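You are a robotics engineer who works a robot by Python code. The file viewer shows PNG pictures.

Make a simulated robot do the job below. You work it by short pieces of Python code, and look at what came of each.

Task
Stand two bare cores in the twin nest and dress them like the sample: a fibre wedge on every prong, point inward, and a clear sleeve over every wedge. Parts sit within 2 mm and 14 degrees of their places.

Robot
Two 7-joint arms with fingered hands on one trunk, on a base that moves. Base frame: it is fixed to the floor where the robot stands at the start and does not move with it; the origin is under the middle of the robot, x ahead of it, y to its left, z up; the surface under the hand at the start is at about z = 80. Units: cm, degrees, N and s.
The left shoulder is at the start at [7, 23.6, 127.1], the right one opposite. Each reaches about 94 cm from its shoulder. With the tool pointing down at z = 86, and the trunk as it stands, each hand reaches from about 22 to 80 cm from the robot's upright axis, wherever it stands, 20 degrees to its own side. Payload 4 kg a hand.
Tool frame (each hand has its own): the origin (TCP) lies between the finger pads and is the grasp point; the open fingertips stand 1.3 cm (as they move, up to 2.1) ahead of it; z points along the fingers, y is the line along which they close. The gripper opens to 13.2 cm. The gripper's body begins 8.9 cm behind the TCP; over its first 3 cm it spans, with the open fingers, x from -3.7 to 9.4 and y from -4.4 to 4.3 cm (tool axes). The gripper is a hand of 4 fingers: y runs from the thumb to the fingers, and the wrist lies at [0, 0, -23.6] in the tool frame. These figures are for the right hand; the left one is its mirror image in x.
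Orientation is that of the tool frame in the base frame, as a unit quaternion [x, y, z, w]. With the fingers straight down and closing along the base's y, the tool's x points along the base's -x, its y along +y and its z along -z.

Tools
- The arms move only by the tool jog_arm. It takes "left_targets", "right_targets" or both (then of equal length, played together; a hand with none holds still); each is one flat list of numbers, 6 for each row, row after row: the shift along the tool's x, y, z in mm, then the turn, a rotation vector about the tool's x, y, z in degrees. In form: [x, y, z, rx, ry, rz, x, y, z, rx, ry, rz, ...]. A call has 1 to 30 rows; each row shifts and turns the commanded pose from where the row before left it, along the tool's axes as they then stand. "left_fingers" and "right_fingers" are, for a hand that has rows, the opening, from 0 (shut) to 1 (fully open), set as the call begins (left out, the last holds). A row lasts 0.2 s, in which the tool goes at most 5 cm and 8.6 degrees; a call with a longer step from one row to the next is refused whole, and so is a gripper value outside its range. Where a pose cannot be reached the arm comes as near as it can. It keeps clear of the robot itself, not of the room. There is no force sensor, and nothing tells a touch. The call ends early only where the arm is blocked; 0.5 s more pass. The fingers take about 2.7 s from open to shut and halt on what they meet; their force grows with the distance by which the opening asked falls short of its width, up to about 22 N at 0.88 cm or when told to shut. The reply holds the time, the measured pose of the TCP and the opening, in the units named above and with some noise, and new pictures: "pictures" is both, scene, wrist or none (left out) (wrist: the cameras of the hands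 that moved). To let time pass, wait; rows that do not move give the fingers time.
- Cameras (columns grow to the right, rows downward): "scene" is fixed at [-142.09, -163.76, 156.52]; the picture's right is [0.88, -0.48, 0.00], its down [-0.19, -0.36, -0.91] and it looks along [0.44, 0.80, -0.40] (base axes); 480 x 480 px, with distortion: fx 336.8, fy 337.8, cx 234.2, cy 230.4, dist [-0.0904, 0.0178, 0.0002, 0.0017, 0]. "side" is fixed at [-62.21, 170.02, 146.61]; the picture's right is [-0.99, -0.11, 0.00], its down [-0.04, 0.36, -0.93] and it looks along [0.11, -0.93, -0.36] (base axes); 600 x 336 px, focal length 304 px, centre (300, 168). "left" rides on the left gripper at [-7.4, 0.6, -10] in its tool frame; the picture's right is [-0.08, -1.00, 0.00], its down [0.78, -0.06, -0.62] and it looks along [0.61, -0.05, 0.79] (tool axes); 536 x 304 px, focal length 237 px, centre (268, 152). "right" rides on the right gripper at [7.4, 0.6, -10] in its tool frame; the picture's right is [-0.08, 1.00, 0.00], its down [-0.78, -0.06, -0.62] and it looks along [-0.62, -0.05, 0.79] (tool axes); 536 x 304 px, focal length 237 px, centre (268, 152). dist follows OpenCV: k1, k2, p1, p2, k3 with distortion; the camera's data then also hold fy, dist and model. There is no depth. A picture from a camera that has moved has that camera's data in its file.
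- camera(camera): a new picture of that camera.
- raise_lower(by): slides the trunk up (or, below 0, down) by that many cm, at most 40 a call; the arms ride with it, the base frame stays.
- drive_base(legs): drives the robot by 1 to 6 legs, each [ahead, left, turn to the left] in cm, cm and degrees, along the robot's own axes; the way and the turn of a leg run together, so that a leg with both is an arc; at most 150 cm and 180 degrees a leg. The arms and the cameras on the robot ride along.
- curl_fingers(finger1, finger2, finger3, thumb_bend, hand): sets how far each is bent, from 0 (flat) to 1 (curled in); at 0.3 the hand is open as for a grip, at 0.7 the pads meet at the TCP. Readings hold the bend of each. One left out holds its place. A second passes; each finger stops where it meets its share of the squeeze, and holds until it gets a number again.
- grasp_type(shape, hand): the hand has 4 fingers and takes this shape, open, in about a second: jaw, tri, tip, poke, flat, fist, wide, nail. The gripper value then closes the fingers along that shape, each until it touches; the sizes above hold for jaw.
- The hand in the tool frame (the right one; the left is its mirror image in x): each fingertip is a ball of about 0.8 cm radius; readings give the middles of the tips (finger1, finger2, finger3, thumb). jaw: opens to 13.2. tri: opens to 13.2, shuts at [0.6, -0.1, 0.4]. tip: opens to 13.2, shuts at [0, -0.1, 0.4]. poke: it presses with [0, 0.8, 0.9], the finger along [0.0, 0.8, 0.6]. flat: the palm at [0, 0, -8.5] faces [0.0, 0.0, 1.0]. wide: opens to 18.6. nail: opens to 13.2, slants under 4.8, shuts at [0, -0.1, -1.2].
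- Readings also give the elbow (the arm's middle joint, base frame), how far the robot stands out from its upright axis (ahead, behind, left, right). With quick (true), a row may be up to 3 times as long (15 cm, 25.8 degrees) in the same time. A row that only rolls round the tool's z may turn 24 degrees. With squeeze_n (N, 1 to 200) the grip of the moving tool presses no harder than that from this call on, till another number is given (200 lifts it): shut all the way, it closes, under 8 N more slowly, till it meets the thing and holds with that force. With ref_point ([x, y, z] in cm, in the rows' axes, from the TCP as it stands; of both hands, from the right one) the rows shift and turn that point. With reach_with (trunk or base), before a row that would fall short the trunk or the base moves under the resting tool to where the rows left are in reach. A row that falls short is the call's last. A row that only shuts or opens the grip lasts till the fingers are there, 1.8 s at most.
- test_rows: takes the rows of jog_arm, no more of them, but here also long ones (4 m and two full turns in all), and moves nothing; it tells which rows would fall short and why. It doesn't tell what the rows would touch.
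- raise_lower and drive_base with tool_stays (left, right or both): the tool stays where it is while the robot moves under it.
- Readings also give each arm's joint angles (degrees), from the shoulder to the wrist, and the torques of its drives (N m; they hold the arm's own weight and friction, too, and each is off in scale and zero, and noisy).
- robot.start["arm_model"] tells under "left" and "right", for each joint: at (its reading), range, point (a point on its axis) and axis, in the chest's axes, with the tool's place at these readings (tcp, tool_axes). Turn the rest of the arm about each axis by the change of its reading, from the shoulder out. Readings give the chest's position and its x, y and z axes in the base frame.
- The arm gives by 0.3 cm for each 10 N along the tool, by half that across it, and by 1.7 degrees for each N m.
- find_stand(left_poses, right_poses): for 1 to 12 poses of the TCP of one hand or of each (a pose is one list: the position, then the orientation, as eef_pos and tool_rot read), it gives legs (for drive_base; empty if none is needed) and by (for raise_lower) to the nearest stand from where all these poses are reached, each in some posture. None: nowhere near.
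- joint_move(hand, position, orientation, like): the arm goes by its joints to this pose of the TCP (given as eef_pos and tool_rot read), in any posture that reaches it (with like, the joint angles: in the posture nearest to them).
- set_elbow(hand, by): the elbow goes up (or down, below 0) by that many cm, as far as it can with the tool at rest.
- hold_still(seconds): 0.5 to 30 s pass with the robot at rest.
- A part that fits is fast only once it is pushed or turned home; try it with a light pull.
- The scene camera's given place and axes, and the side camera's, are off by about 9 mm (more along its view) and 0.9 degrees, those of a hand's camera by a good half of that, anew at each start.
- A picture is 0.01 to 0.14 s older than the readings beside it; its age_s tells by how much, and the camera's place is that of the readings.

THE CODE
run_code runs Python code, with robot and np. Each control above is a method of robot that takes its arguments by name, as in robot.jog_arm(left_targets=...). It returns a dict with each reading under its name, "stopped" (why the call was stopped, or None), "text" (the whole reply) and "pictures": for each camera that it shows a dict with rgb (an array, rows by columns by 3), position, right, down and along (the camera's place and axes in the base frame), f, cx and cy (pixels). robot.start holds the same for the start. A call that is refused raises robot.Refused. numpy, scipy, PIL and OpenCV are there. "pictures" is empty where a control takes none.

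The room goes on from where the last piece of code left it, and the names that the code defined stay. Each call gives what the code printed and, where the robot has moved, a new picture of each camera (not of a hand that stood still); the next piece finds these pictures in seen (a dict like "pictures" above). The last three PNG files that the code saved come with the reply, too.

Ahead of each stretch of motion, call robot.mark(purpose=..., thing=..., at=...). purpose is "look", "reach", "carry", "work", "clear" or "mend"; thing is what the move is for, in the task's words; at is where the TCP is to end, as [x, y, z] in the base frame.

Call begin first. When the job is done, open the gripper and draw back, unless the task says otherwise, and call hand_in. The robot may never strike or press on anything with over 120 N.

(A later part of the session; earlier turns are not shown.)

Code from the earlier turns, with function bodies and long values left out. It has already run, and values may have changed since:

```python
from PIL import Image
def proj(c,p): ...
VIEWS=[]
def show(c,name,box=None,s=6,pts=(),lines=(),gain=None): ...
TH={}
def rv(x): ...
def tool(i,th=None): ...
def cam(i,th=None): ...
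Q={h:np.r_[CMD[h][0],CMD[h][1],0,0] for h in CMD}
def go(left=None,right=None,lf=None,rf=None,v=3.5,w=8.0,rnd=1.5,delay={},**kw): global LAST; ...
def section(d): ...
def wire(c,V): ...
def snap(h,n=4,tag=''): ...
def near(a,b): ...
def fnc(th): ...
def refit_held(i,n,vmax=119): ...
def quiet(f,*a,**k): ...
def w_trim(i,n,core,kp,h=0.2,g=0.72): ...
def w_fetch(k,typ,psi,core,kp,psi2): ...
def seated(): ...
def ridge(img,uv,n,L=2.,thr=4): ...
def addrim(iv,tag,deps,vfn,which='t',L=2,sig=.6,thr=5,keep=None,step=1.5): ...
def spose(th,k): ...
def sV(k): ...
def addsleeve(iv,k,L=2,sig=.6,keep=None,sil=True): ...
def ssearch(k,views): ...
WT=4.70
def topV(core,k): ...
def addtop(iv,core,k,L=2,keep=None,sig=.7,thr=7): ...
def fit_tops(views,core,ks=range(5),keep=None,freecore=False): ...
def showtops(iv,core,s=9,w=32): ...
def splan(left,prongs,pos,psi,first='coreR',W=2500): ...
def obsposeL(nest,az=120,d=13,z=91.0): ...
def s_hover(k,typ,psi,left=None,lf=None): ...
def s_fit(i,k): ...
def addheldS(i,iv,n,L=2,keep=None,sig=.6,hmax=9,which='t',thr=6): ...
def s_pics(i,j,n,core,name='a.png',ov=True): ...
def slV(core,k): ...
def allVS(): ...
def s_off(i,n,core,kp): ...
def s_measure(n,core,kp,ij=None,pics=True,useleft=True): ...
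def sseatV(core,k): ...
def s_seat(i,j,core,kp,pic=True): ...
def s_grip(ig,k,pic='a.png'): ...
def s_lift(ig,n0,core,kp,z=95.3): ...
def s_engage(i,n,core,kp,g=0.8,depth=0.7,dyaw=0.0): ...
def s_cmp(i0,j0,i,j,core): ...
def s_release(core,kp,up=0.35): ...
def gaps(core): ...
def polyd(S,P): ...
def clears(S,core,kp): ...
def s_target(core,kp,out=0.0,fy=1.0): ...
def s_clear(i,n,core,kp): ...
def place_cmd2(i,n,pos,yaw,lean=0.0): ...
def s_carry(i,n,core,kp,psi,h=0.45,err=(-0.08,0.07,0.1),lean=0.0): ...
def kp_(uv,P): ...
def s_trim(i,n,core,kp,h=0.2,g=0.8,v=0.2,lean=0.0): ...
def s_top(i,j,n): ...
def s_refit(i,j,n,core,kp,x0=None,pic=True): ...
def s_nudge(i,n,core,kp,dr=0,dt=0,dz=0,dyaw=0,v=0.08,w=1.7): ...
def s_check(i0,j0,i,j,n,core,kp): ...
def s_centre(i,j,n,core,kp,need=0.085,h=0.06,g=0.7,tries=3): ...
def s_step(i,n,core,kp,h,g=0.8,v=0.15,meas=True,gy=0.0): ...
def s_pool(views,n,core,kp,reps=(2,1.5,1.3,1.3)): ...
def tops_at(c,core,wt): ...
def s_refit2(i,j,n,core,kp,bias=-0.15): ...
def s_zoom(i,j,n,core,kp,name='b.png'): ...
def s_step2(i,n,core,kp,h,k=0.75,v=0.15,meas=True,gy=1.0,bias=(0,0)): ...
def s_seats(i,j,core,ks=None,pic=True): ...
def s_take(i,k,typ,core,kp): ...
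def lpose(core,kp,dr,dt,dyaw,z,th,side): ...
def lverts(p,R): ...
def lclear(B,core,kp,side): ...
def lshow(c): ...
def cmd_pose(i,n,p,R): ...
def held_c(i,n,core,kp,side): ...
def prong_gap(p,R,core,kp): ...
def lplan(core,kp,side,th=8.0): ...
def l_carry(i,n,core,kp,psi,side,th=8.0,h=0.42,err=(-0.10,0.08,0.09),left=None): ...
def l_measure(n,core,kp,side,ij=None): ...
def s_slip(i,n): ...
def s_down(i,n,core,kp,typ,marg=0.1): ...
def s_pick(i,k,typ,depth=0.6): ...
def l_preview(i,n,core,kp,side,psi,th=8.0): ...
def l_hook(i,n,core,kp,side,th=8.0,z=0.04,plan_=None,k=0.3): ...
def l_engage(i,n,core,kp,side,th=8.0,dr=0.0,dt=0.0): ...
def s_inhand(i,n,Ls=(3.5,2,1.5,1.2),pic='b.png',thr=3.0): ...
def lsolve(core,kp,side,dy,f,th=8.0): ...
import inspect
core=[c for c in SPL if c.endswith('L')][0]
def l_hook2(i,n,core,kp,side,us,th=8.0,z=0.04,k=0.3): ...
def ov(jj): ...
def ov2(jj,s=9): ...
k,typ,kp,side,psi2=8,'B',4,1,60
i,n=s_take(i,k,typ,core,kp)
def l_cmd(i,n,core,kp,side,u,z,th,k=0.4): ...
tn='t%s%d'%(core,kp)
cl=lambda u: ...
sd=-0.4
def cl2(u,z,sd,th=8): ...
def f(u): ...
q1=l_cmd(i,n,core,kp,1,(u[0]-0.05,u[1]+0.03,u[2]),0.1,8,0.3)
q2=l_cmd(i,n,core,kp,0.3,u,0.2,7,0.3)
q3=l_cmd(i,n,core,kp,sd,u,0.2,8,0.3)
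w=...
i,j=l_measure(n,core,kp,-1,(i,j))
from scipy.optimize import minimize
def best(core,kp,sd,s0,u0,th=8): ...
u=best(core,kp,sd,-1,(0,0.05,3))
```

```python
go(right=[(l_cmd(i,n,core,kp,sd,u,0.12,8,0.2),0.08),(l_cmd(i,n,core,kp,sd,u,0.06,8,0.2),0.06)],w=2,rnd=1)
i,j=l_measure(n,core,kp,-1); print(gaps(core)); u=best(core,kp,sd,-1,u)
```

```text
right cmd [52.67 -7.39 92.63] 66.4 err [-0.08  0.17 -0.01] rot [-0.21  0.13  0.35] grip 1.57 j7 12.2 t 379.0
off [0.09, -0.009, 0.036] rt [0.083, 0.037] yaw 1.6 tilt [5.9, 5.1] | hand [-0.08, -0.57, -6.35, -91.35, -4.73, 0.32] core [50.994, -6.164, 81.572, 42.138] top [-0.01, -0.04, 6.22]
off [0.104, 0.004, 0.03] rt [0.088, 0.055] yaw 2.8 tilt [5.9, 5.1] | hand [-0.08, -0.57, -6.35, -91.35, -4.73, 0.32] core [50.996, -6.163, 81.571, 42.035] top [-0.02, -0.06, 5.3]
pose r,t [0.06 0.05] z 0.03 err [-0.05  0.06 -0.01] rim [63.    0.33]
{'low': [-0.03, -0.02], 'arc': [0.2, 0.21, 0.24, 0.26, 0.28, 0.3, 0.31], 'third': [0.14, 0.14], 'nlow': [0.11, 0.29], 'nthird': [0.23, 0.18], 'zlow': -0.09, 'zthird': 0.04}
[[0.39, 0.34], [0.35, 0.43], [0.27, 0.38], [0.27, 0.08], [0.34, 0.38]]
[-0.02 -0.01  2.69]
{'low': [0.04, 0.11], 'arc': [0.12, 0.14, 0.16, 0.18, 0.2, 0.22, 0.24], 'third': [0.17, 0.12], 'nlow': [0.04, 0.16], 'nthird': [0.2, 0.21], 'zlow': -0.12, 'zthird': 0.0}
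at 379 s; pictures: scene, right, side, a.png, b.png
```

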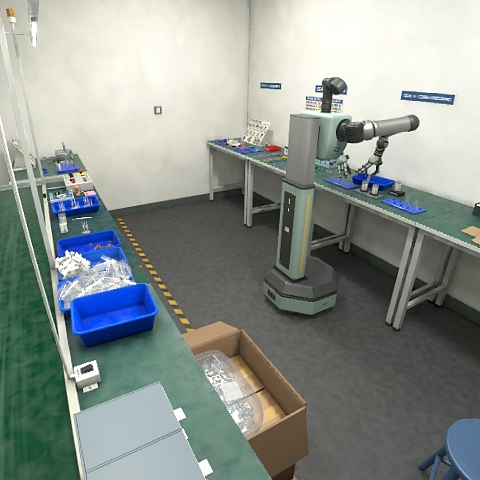

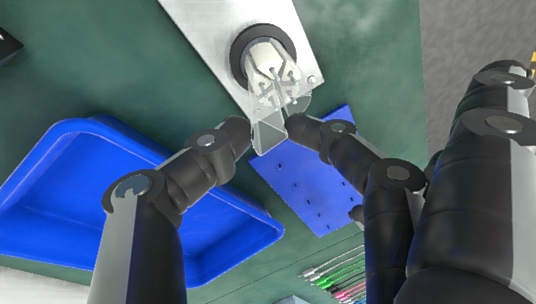

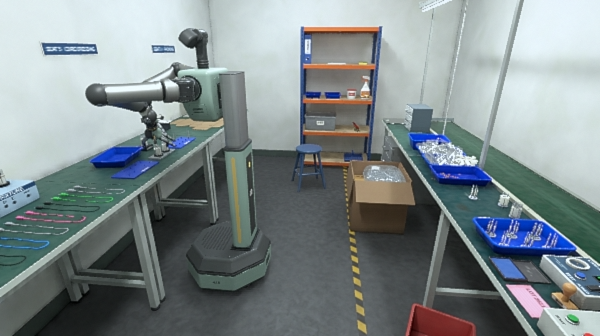

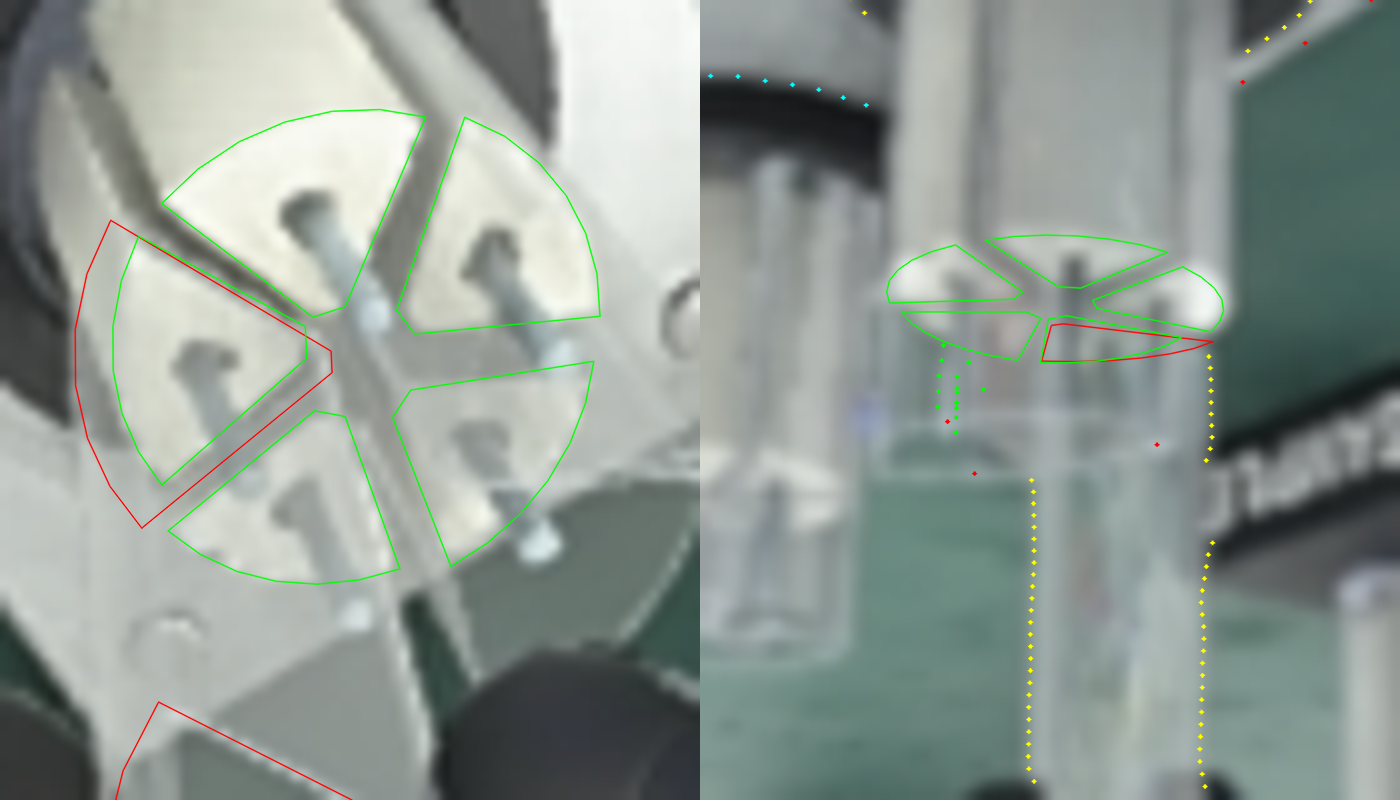

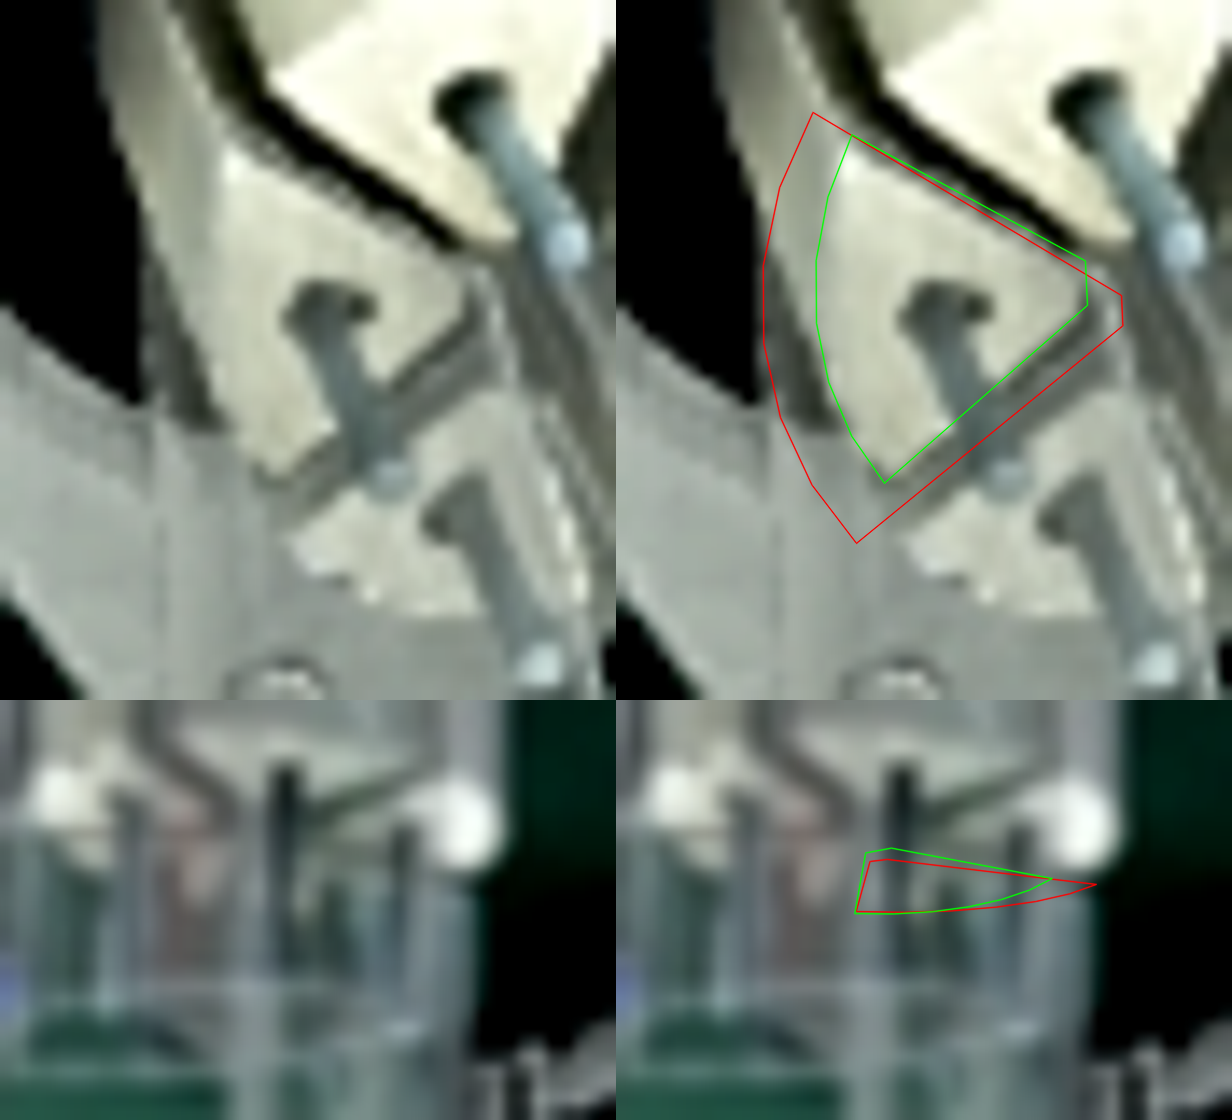

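```python
ij=s_nudge(i,n,core,kp,dr=-0.07,dt=-0.035,dz=0.0,dyaw=-1.0,v=0.08)
TH[tn]=np.array([0.0,0.0,5.3])
i,j=l_measure(n,core,kp,-1,ij); print(gaps(core)); u=best(core,kp,sd,-1,u)
```

```text
right cmd [52.58 -7.39 92.63] 65.4 err [-0.09  0.07 -0.21] rot [-0.26  0.37  0.29] grip 1.57 j7 13.2 t 379.8
off [-0.099, -0.012, -0.057] rt [-0.08, -0.059] yaw 0.3 tilt [6.0, 5.2] | hand [-0.08, -0.57, -6.34, -91.32, -4.72, 0.33] core [51.007, -6.166, 81.573, 42.515] top [0.02, 0.03, 4.71]
off [-0.1, -0.009, -0.063] rt [-0.082, -0.057] yaw 0.4 tilt [6.0, 5.2] | hand [-0.08, -0.57, -6.34, -91.32, -4.72, 0.33] core [51.012, -6.168, 81.575, 42.7] top [0.02, 0.02, 4.42]
pose r,t [-0.1  -0.02] z -0.06 err [-0.1   0.09 -0.1 ] rim [63.    0.33]
{'low': [0.19, 0.22], 'arc': [0.08, 0.07, 0.06, 0.07, 0.07, 0.07, 0.08], 'third': [0.15, 0.14], 'nlow': [0.01, 0.16], 'nthird': [0.19, 0.13], 'zlow': -0.18, 'zthird': -0.06}
[[0.35, 0.24], [0.33, 0.45], [0.26, 0.35], [0.38, 0.2], [0.27, 0.35]]
[-0.01  0.03  3.54]
{'low': [0.11, 0.13], 'arc': [0.13, 0.14, 0.14, 0.15, 0.16, 0.16, 0.17], 'third': [0.14, 0.12], 'nlow': [0.1, 0.25], 'nthird': [0.21, 0.15], 'zlow': -0.12, 'zthird': 0.01}
at 380 s; pictures: scene, side, a.png, b.png
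```

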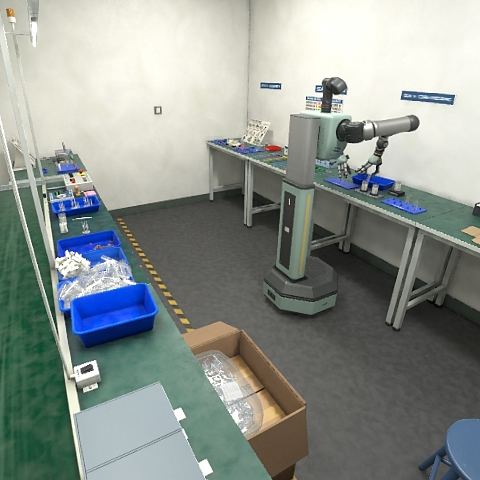

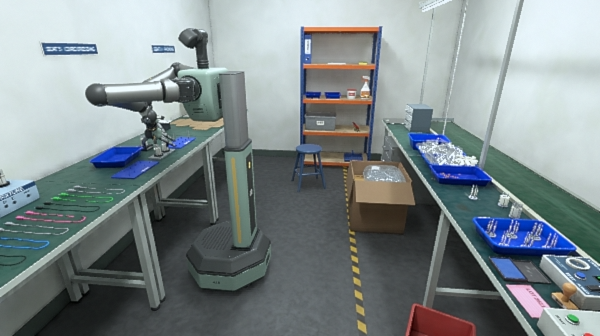

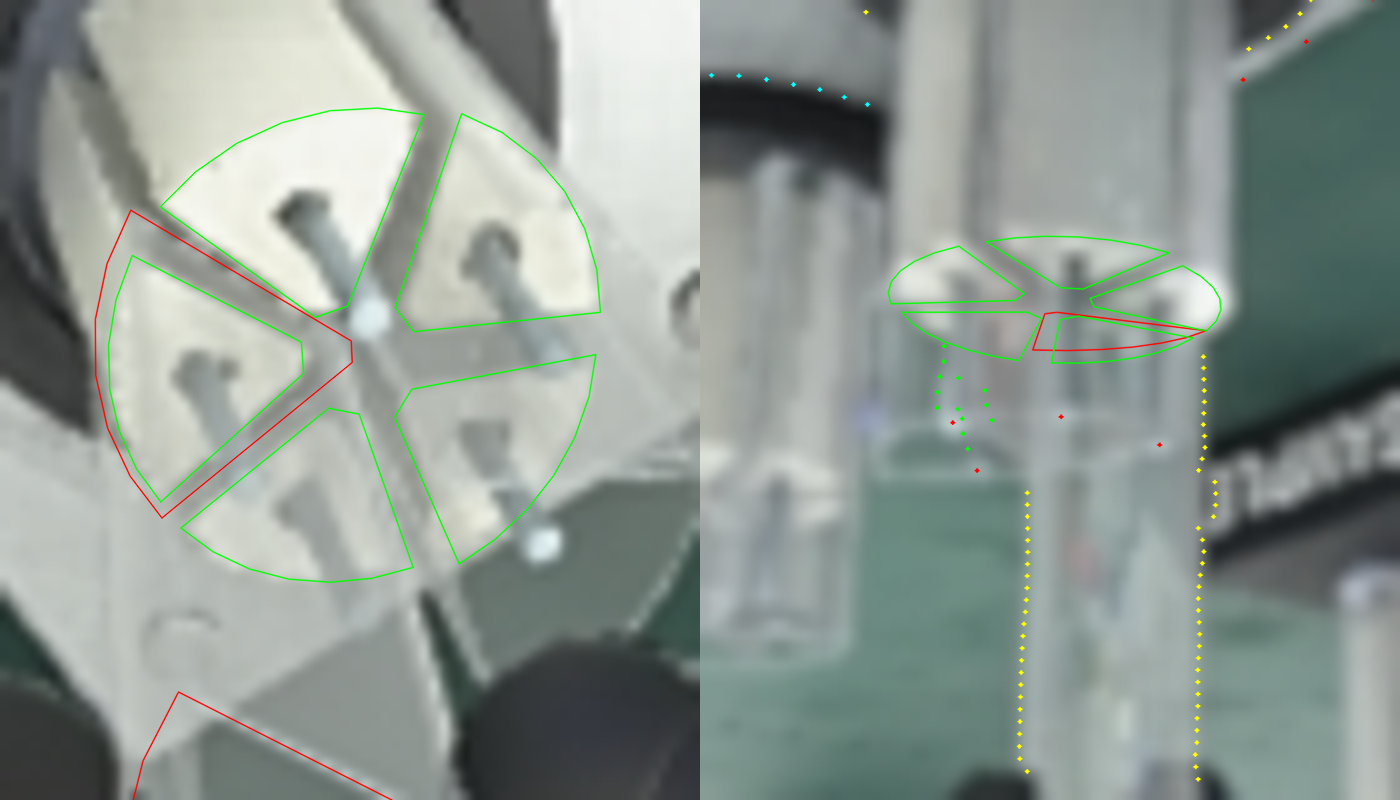

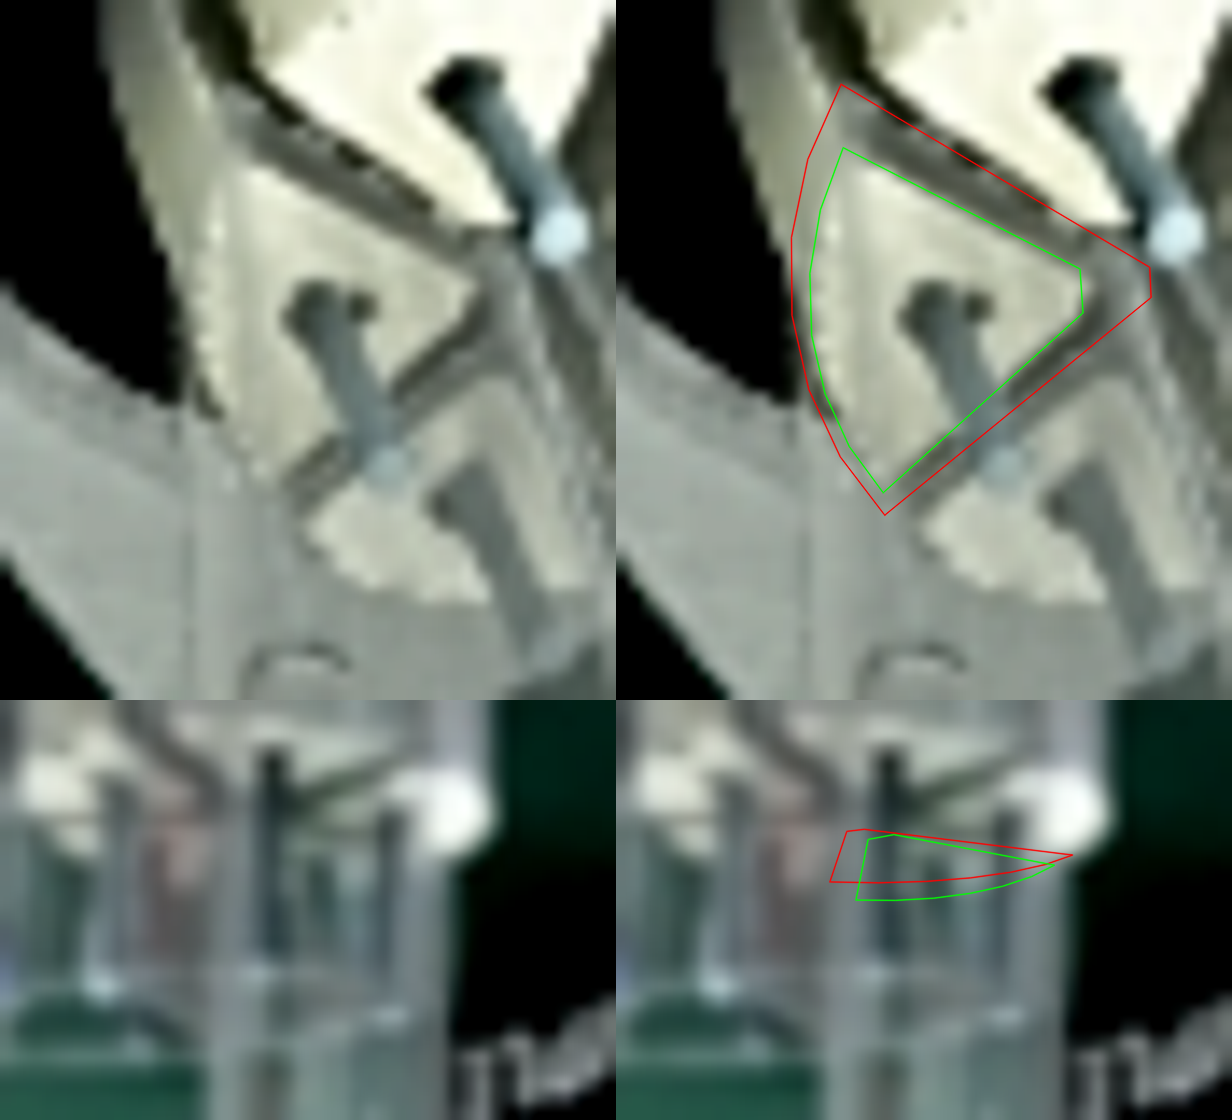

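```python
i,j,sl=l_engage(i,n,core,kp,sd,dr=0.045,dt=0.03); print(sl)
```

```text
right cmd [52.11 -6.76 91.72] 61.8 err [-0.11  0.19 -0.03] rot [-0.04  0.12  0.07] grip 1.62 j7 23.2 t 381.7
rim residual 61 [0.36 0.85]
0.6043341715314893
at 382 s; pictures: scene, right, side, c.png
```

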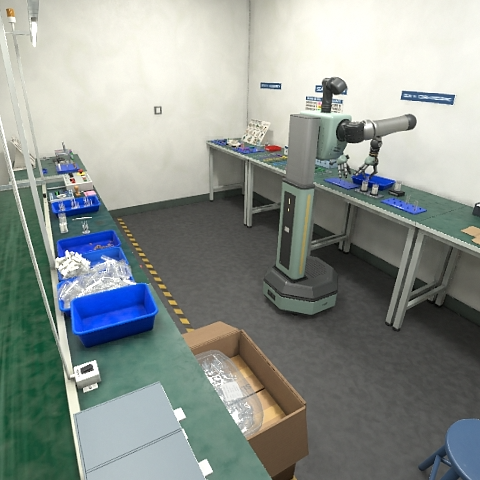

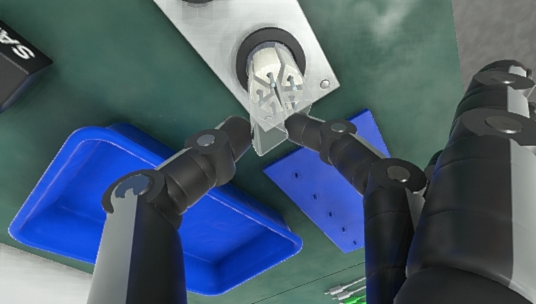

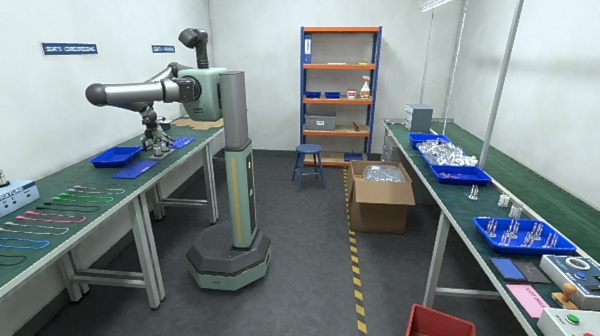

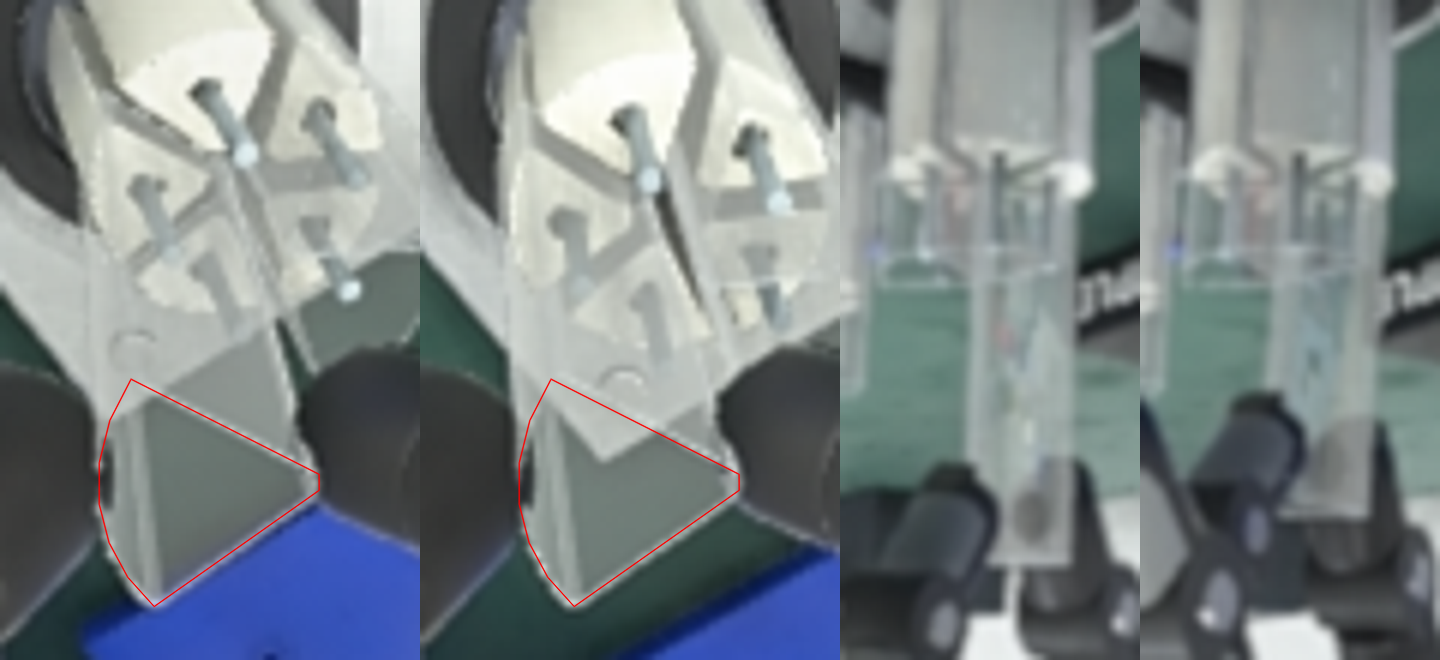

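```python
i2,sl=s_down(i,n,core,kp,typ); print(sl)
i,j=s_release(core,kp); TH[tn]=np.array([0.02,0.0,1.0]); s_seat(i,j,core,kp,pic=False); s_seats(i,j,core); print(gaps(core))
```

```text
bottom above disc 1.6166738159478342
right cmd [52.11 -6.76 89.58] 61.8 err [-0.11  0.09  0.05] rot [-0.06  0.38  0.08] grip 1.63 j7 22.3 t 383.5
rim residual 60 [0.39 0.62]
0.4439633148456655
right cmd [52.11 -6.76 89.93] 61.8 err [-0.09  0.03  0.02] rot [ 0.05  0.18 -0.03] grip 2.7 j7 22.4 t 386.0
core [51.104, -6.205, 81.575, 43.822] seat [-0.01, 0.02, 0.07, -4.33, -0.41, 0.23] +- [0.07, 0.07, 0.02, 0.67, 0.62, 0.59] top z 88.22 (54, 0.2277914355979962) (20, 0.19777331327335132)
[[0.05, 0.0, -0.5], [0.14, -0.01, 3.71], [0.06, 0.01, 2.53], [0.04, 0.04, -2.05], [0.06, 0.02, -3.01]]
ucoreL1 [0.03, 0.01, 0.1, -0.3, 0.44, 0.12] top z 88.24 [6.   0.21] [32.    0.11]
ucoreL2 [-0.05, -0.04, 0.06, 2.57, -0.07, 0.19] top z 88.21 [39.    0.42] [22.    0.58]
ucoreL4 [-0.01, 0.02, 0.07, -4.37, -0.42, 0.24] top z 88.22 [54.    0.23] [20.   0.2]
[[0.42, 0.32], [0.37, 0.4], [0.27, 0.38], [0.28, 0.3], [0.35, 0.29]]
at 386 s; pictures: scene, right, side, b.png, c.png
```

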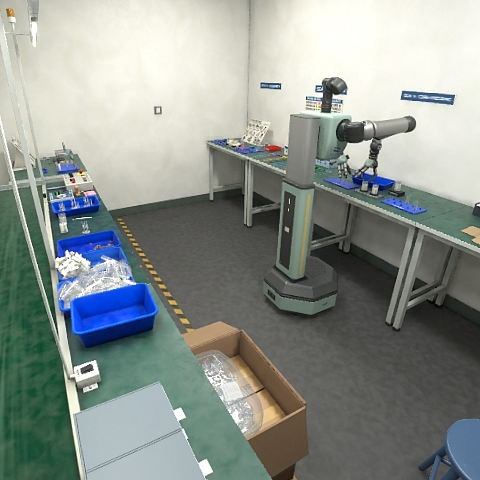

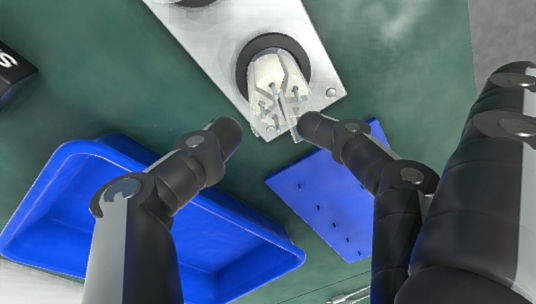

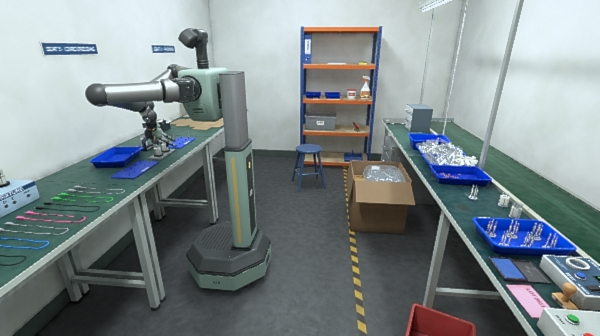

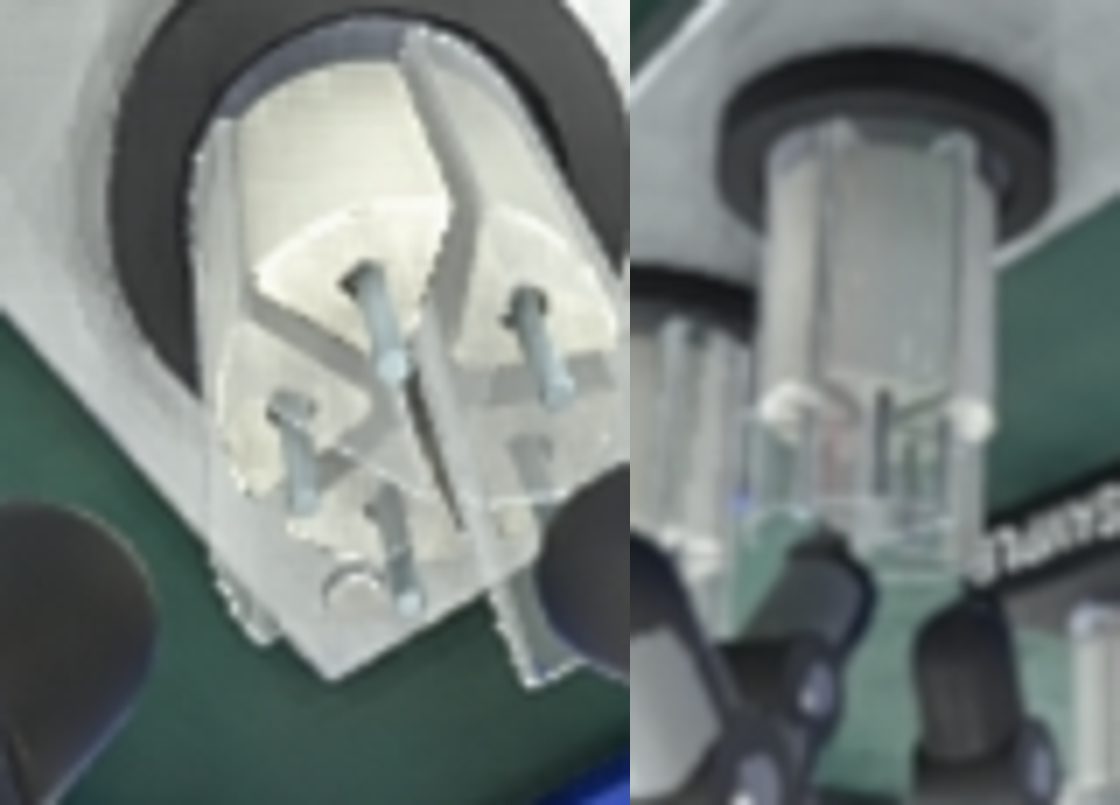

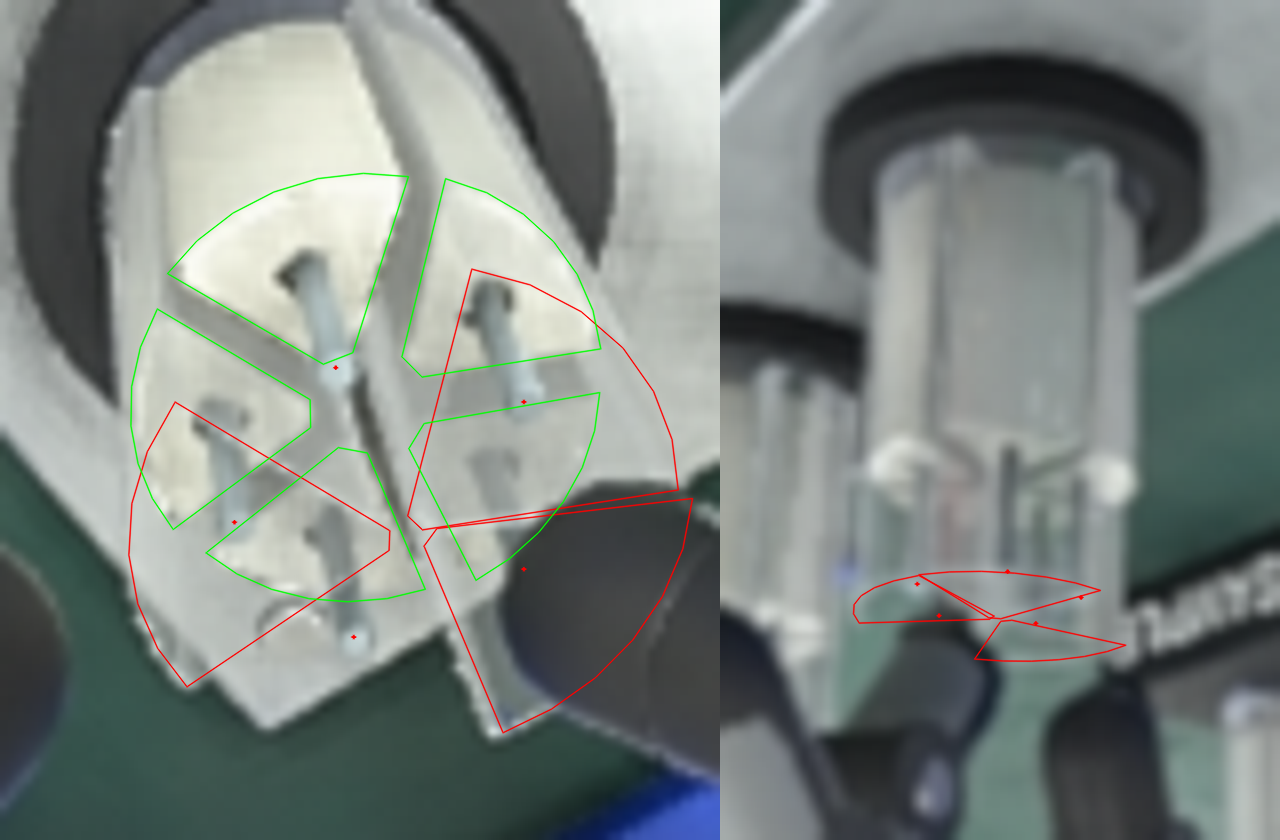

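```python
k,typ,kp,side,psi2=4,'B',0,-1,132
i=s_hover(k,typ,146)
```

```text
right cmd [ 50.77 -48.4   89.4 ] 146.1 err [-0.14 -0.06  0.16] rot [ 0.04 -0.03  0.06] grip 2.69 j7 -117.6 t 390.5
s 4 [ 50.7  -48.34  54.49] (57, 0.3638102092100558) (106, 0.4248967833164377)
306 right cmd [-0.08 -0.08  0.07] read [ 0.06 -0.02 -0.09] campl [ 0.16 -0.06 -0.04] rot [ 0.08 -0.01  0.07]
at 391 s; pictures: scene, right, side, a.png
```

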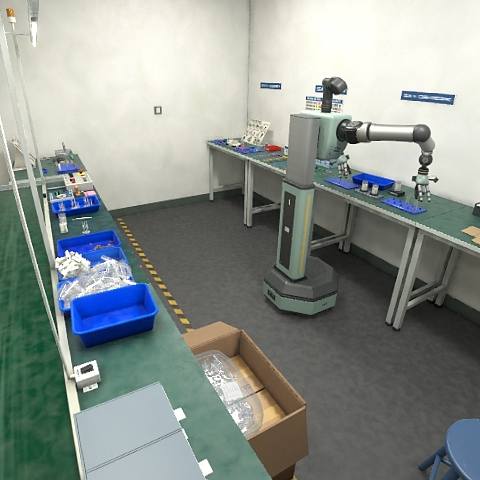

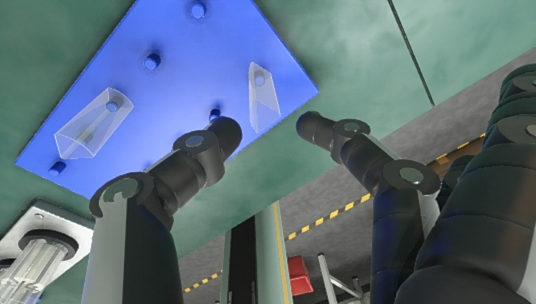

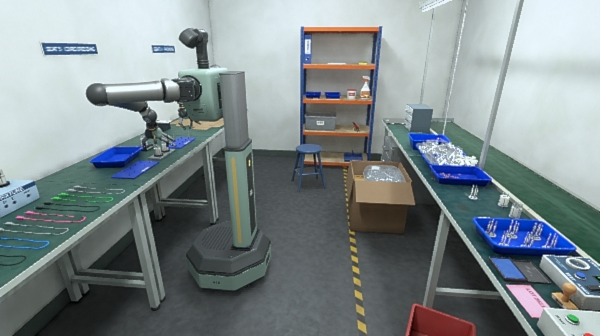

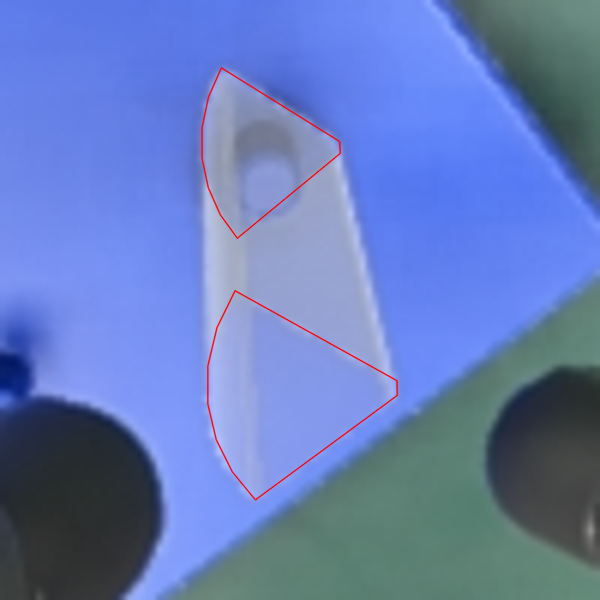

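```python
ih=i
i,n=s_take(i,k,typ,core,kp); print(n,np.round(TH[n],2))
l_preview(i,n,core,kp,side,psi2)
x=TH['s7']; print(x); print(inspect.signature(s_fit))
V=lambda th:np.vstack([np.c_[section(TH['sdim'])@rv([0,0,th])[:2,:2].T+x[:2],np.full(len(section(TH['sdim'])),z)] for z in (80.62,80.62+6.57)])
m2=proj(cam(ih),np.array([[x[0],x[1],84.]]))[0].astype(int); box=(m2[0]-55,m2[1]-45,m2[0]+50,m2[1]+50)
Image.fromarray(np.hstack([show(cam(ih),None,box,7),show(cam(ih),None,box,7,lines=[wire(cam(ih),V(x[2]))[:2]])])).save('c.png')
```

```text
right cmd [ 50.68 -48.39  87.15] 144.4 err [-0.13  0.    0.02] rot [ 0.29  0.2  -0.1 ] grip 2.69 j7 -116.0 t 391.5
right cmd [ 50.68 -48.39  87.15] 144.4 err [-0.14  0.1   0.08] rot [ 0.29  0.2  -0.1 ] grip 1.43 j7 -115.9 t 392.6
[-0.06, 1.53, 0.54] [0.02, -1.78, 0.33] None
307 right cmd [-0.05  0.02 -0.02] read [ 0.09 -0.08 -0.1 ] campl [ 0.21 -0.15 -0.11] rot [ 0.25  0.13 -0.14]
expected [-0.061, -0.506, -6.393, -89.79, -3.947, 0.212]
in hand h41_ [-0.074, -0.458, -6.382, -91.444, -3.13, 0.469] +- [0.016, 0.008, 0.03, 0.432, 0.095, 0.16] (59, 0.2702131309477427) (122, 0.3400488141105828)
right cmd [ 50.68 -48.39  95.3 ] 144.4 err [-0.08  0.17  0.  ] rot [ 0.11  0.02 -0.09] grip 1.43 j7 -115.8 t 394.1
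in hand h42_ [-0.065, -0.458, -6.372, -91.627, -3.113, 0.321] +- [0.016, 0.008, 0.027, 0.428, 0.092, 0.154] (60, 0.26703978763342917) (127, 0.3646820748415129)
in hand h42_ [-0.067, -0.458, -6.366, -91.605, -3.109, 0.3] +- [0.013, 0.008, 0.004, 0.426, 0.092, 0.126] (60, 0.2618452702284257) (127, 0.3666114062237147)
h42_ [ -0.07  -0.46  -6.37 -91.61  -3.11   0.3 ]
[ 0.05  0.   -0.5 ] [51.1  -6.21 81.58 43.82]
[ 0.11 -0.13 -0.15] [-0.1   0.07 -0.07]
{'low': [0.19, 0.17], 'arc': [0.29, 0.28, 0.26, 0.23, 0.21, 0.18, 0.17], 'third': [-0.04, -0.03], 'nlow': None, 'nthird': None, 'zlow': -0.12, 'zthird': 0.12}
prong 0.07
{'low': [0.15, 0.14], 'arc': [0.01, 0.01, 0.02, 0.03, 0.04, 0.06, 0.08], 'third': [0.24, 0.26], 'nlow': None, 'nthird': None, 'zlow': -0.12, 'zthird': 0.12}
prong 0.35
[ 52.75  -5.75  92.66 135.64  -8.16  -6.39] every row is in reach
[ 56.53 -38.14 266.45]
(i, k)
at 394 s; pictures: scene, right, side, b.png, c.png
```

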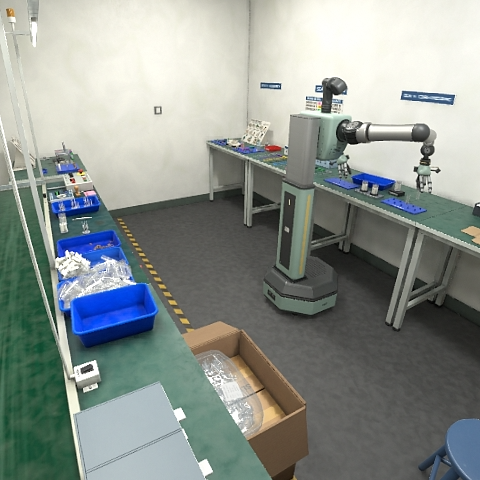

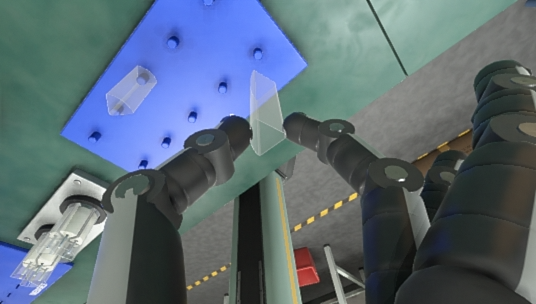

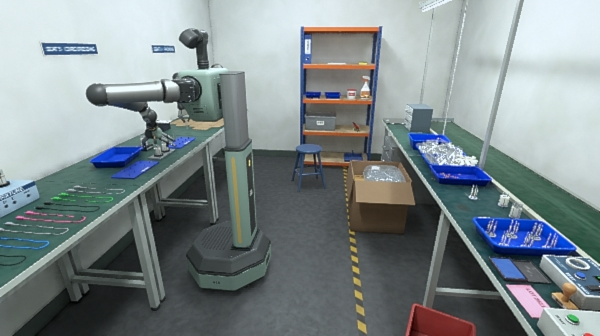

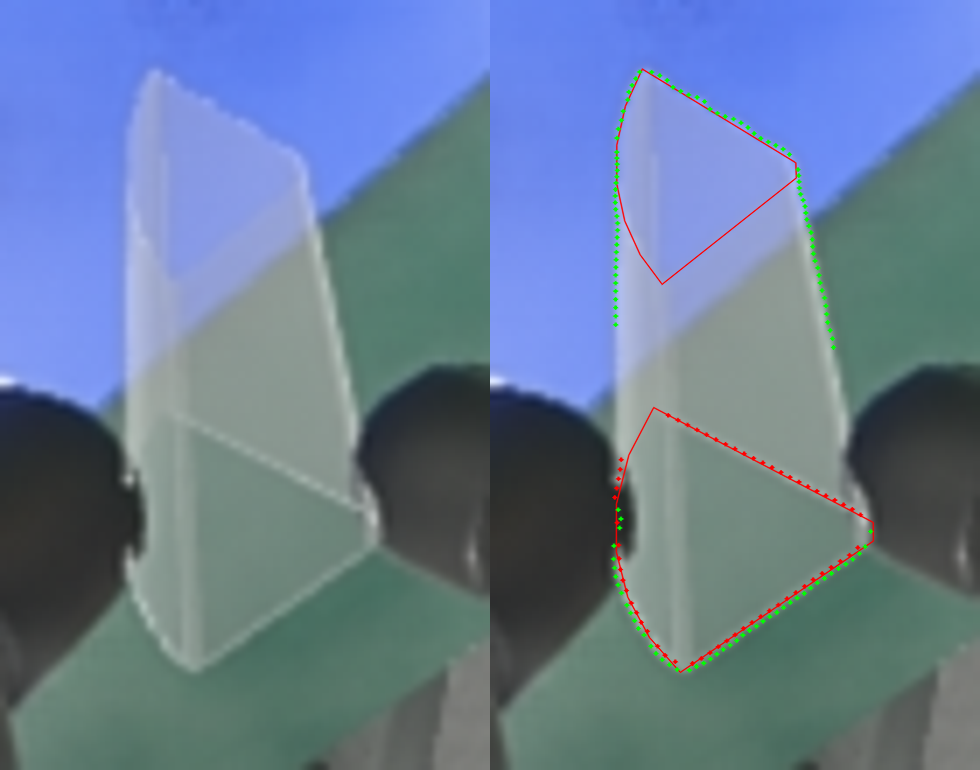

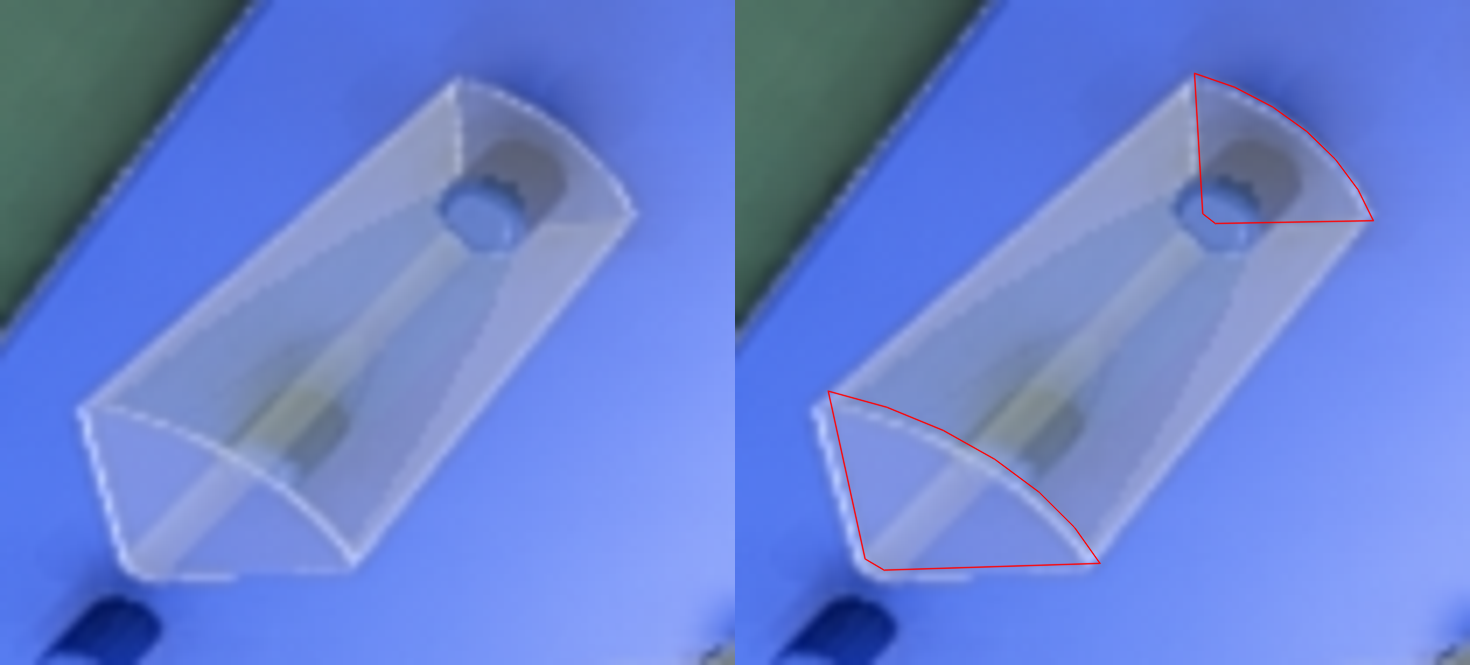

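```python
def l_carry2(i,n,core,kp,psi,sd,st,th=8.0,h=0.42,err=(-0.12,0.08,0.0),out=0.33,left=None):
    c=VIEWS[i]; e=np.r_[tool(i)[0]-c['q'][:3]-np.array(err),0,0,0]; zt=TH[core][2]+WT
    def cmd(dr,dt,dy,z,th): q=cmd_pose(i,n,*lpose(core,kp,dr,dt,dy,z,th,sd))+e; q[3]=near(q[3],psi); return q
    q1=cmd(out,0,0,89.05-zt,th*.8); d=q1[:2]-Q['right'][:2]; q1[:2]-=0.3*d/np.linalg.norm(d)
    q2=cmd(out,0,0,88.6-zt,th); q3=cmd(out,0,0,87.8-zt,th); q4=cmd(*st,h+.35,th); q=cmd(*st,h,th)
    go(right=[q1,(q2,0.5),(q3,0.5),(q4,0.5),(q,0.35)],v=3.0,rnd=1.5,left=left)
    return snap('right'),snap('left')
sd=-0.72; tn='t%s%d'%(core,kp)
robot.mark(purpose='carry',thing='clear sleeve',at=[52.0,-5.3,89.8])
ij=l_carry2(i,n,core,kp,psi2,sd,(0.10,-0.05,0.3)); i,j=l_measure(n,core,kp,-1,ij); print(gaps(core)); u=best(core,kp,sd,-1,(0,0,0))
```

```text
right cmd [52.94 -5.39 93.03] 136.0 err [-0.16  0.07  0.02] rot [ 0.18  0.07 -0.11] grip 1.43 j7 -53.0 t 399.4
off [0.126, 0.054, 0.449] rt [0.129, -0.047] yaw -0.7 tilt [-1.1, 8.0] | hand [-0.06, -0.46, -6.37, -91.2, -3.02, 0.18] core [51.075, -6.211, 81.573, 43.562] top [0.07, 0.01, 1.7]
off [0.123, 0.056, 0.445] rt [0.128, -0.044] yaw -1.0 tilt [-1.1, 8.0] | hand [-0.06, -0.46, -6.37, -91.2, -3.02, 0.18] core [51.059, -6.219, 81.571, 43.435] top [0.09, 0.01, 2.08]
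pose r,t [ 0.17 -0.04] z 0.44 err [-0.12  0.12  0.02] rim [53.    0.64]
{'low': [0.09, 0.12], 'arc': [0.25, 0.26, 0.26, 0.26, 0.25, 0.25, 0.24], 'third': [0.03, 0.01], 'nlow': None, 'nthird': None, 'zlow': 0.29, 'zthird': 0.49}
[[0.37, 0.32], [0.42, 0.39], [0.22, 0.4], [0.24, 0.3], [0.43, 0.26]]
[0.04 0.   2.47]
{'low': [0.15, 0.14], 'arc': [0.13, 0.13, 0.13, 0.13, 0.13, 0.13, 0.13], 'third': [0.13, 0.14], 'nlow': None, 'nthird': None, 'zlow': -0.15, 'zthird': 0.05}
at 400 s; pictures: scene, right, side, a.png, b.png
```

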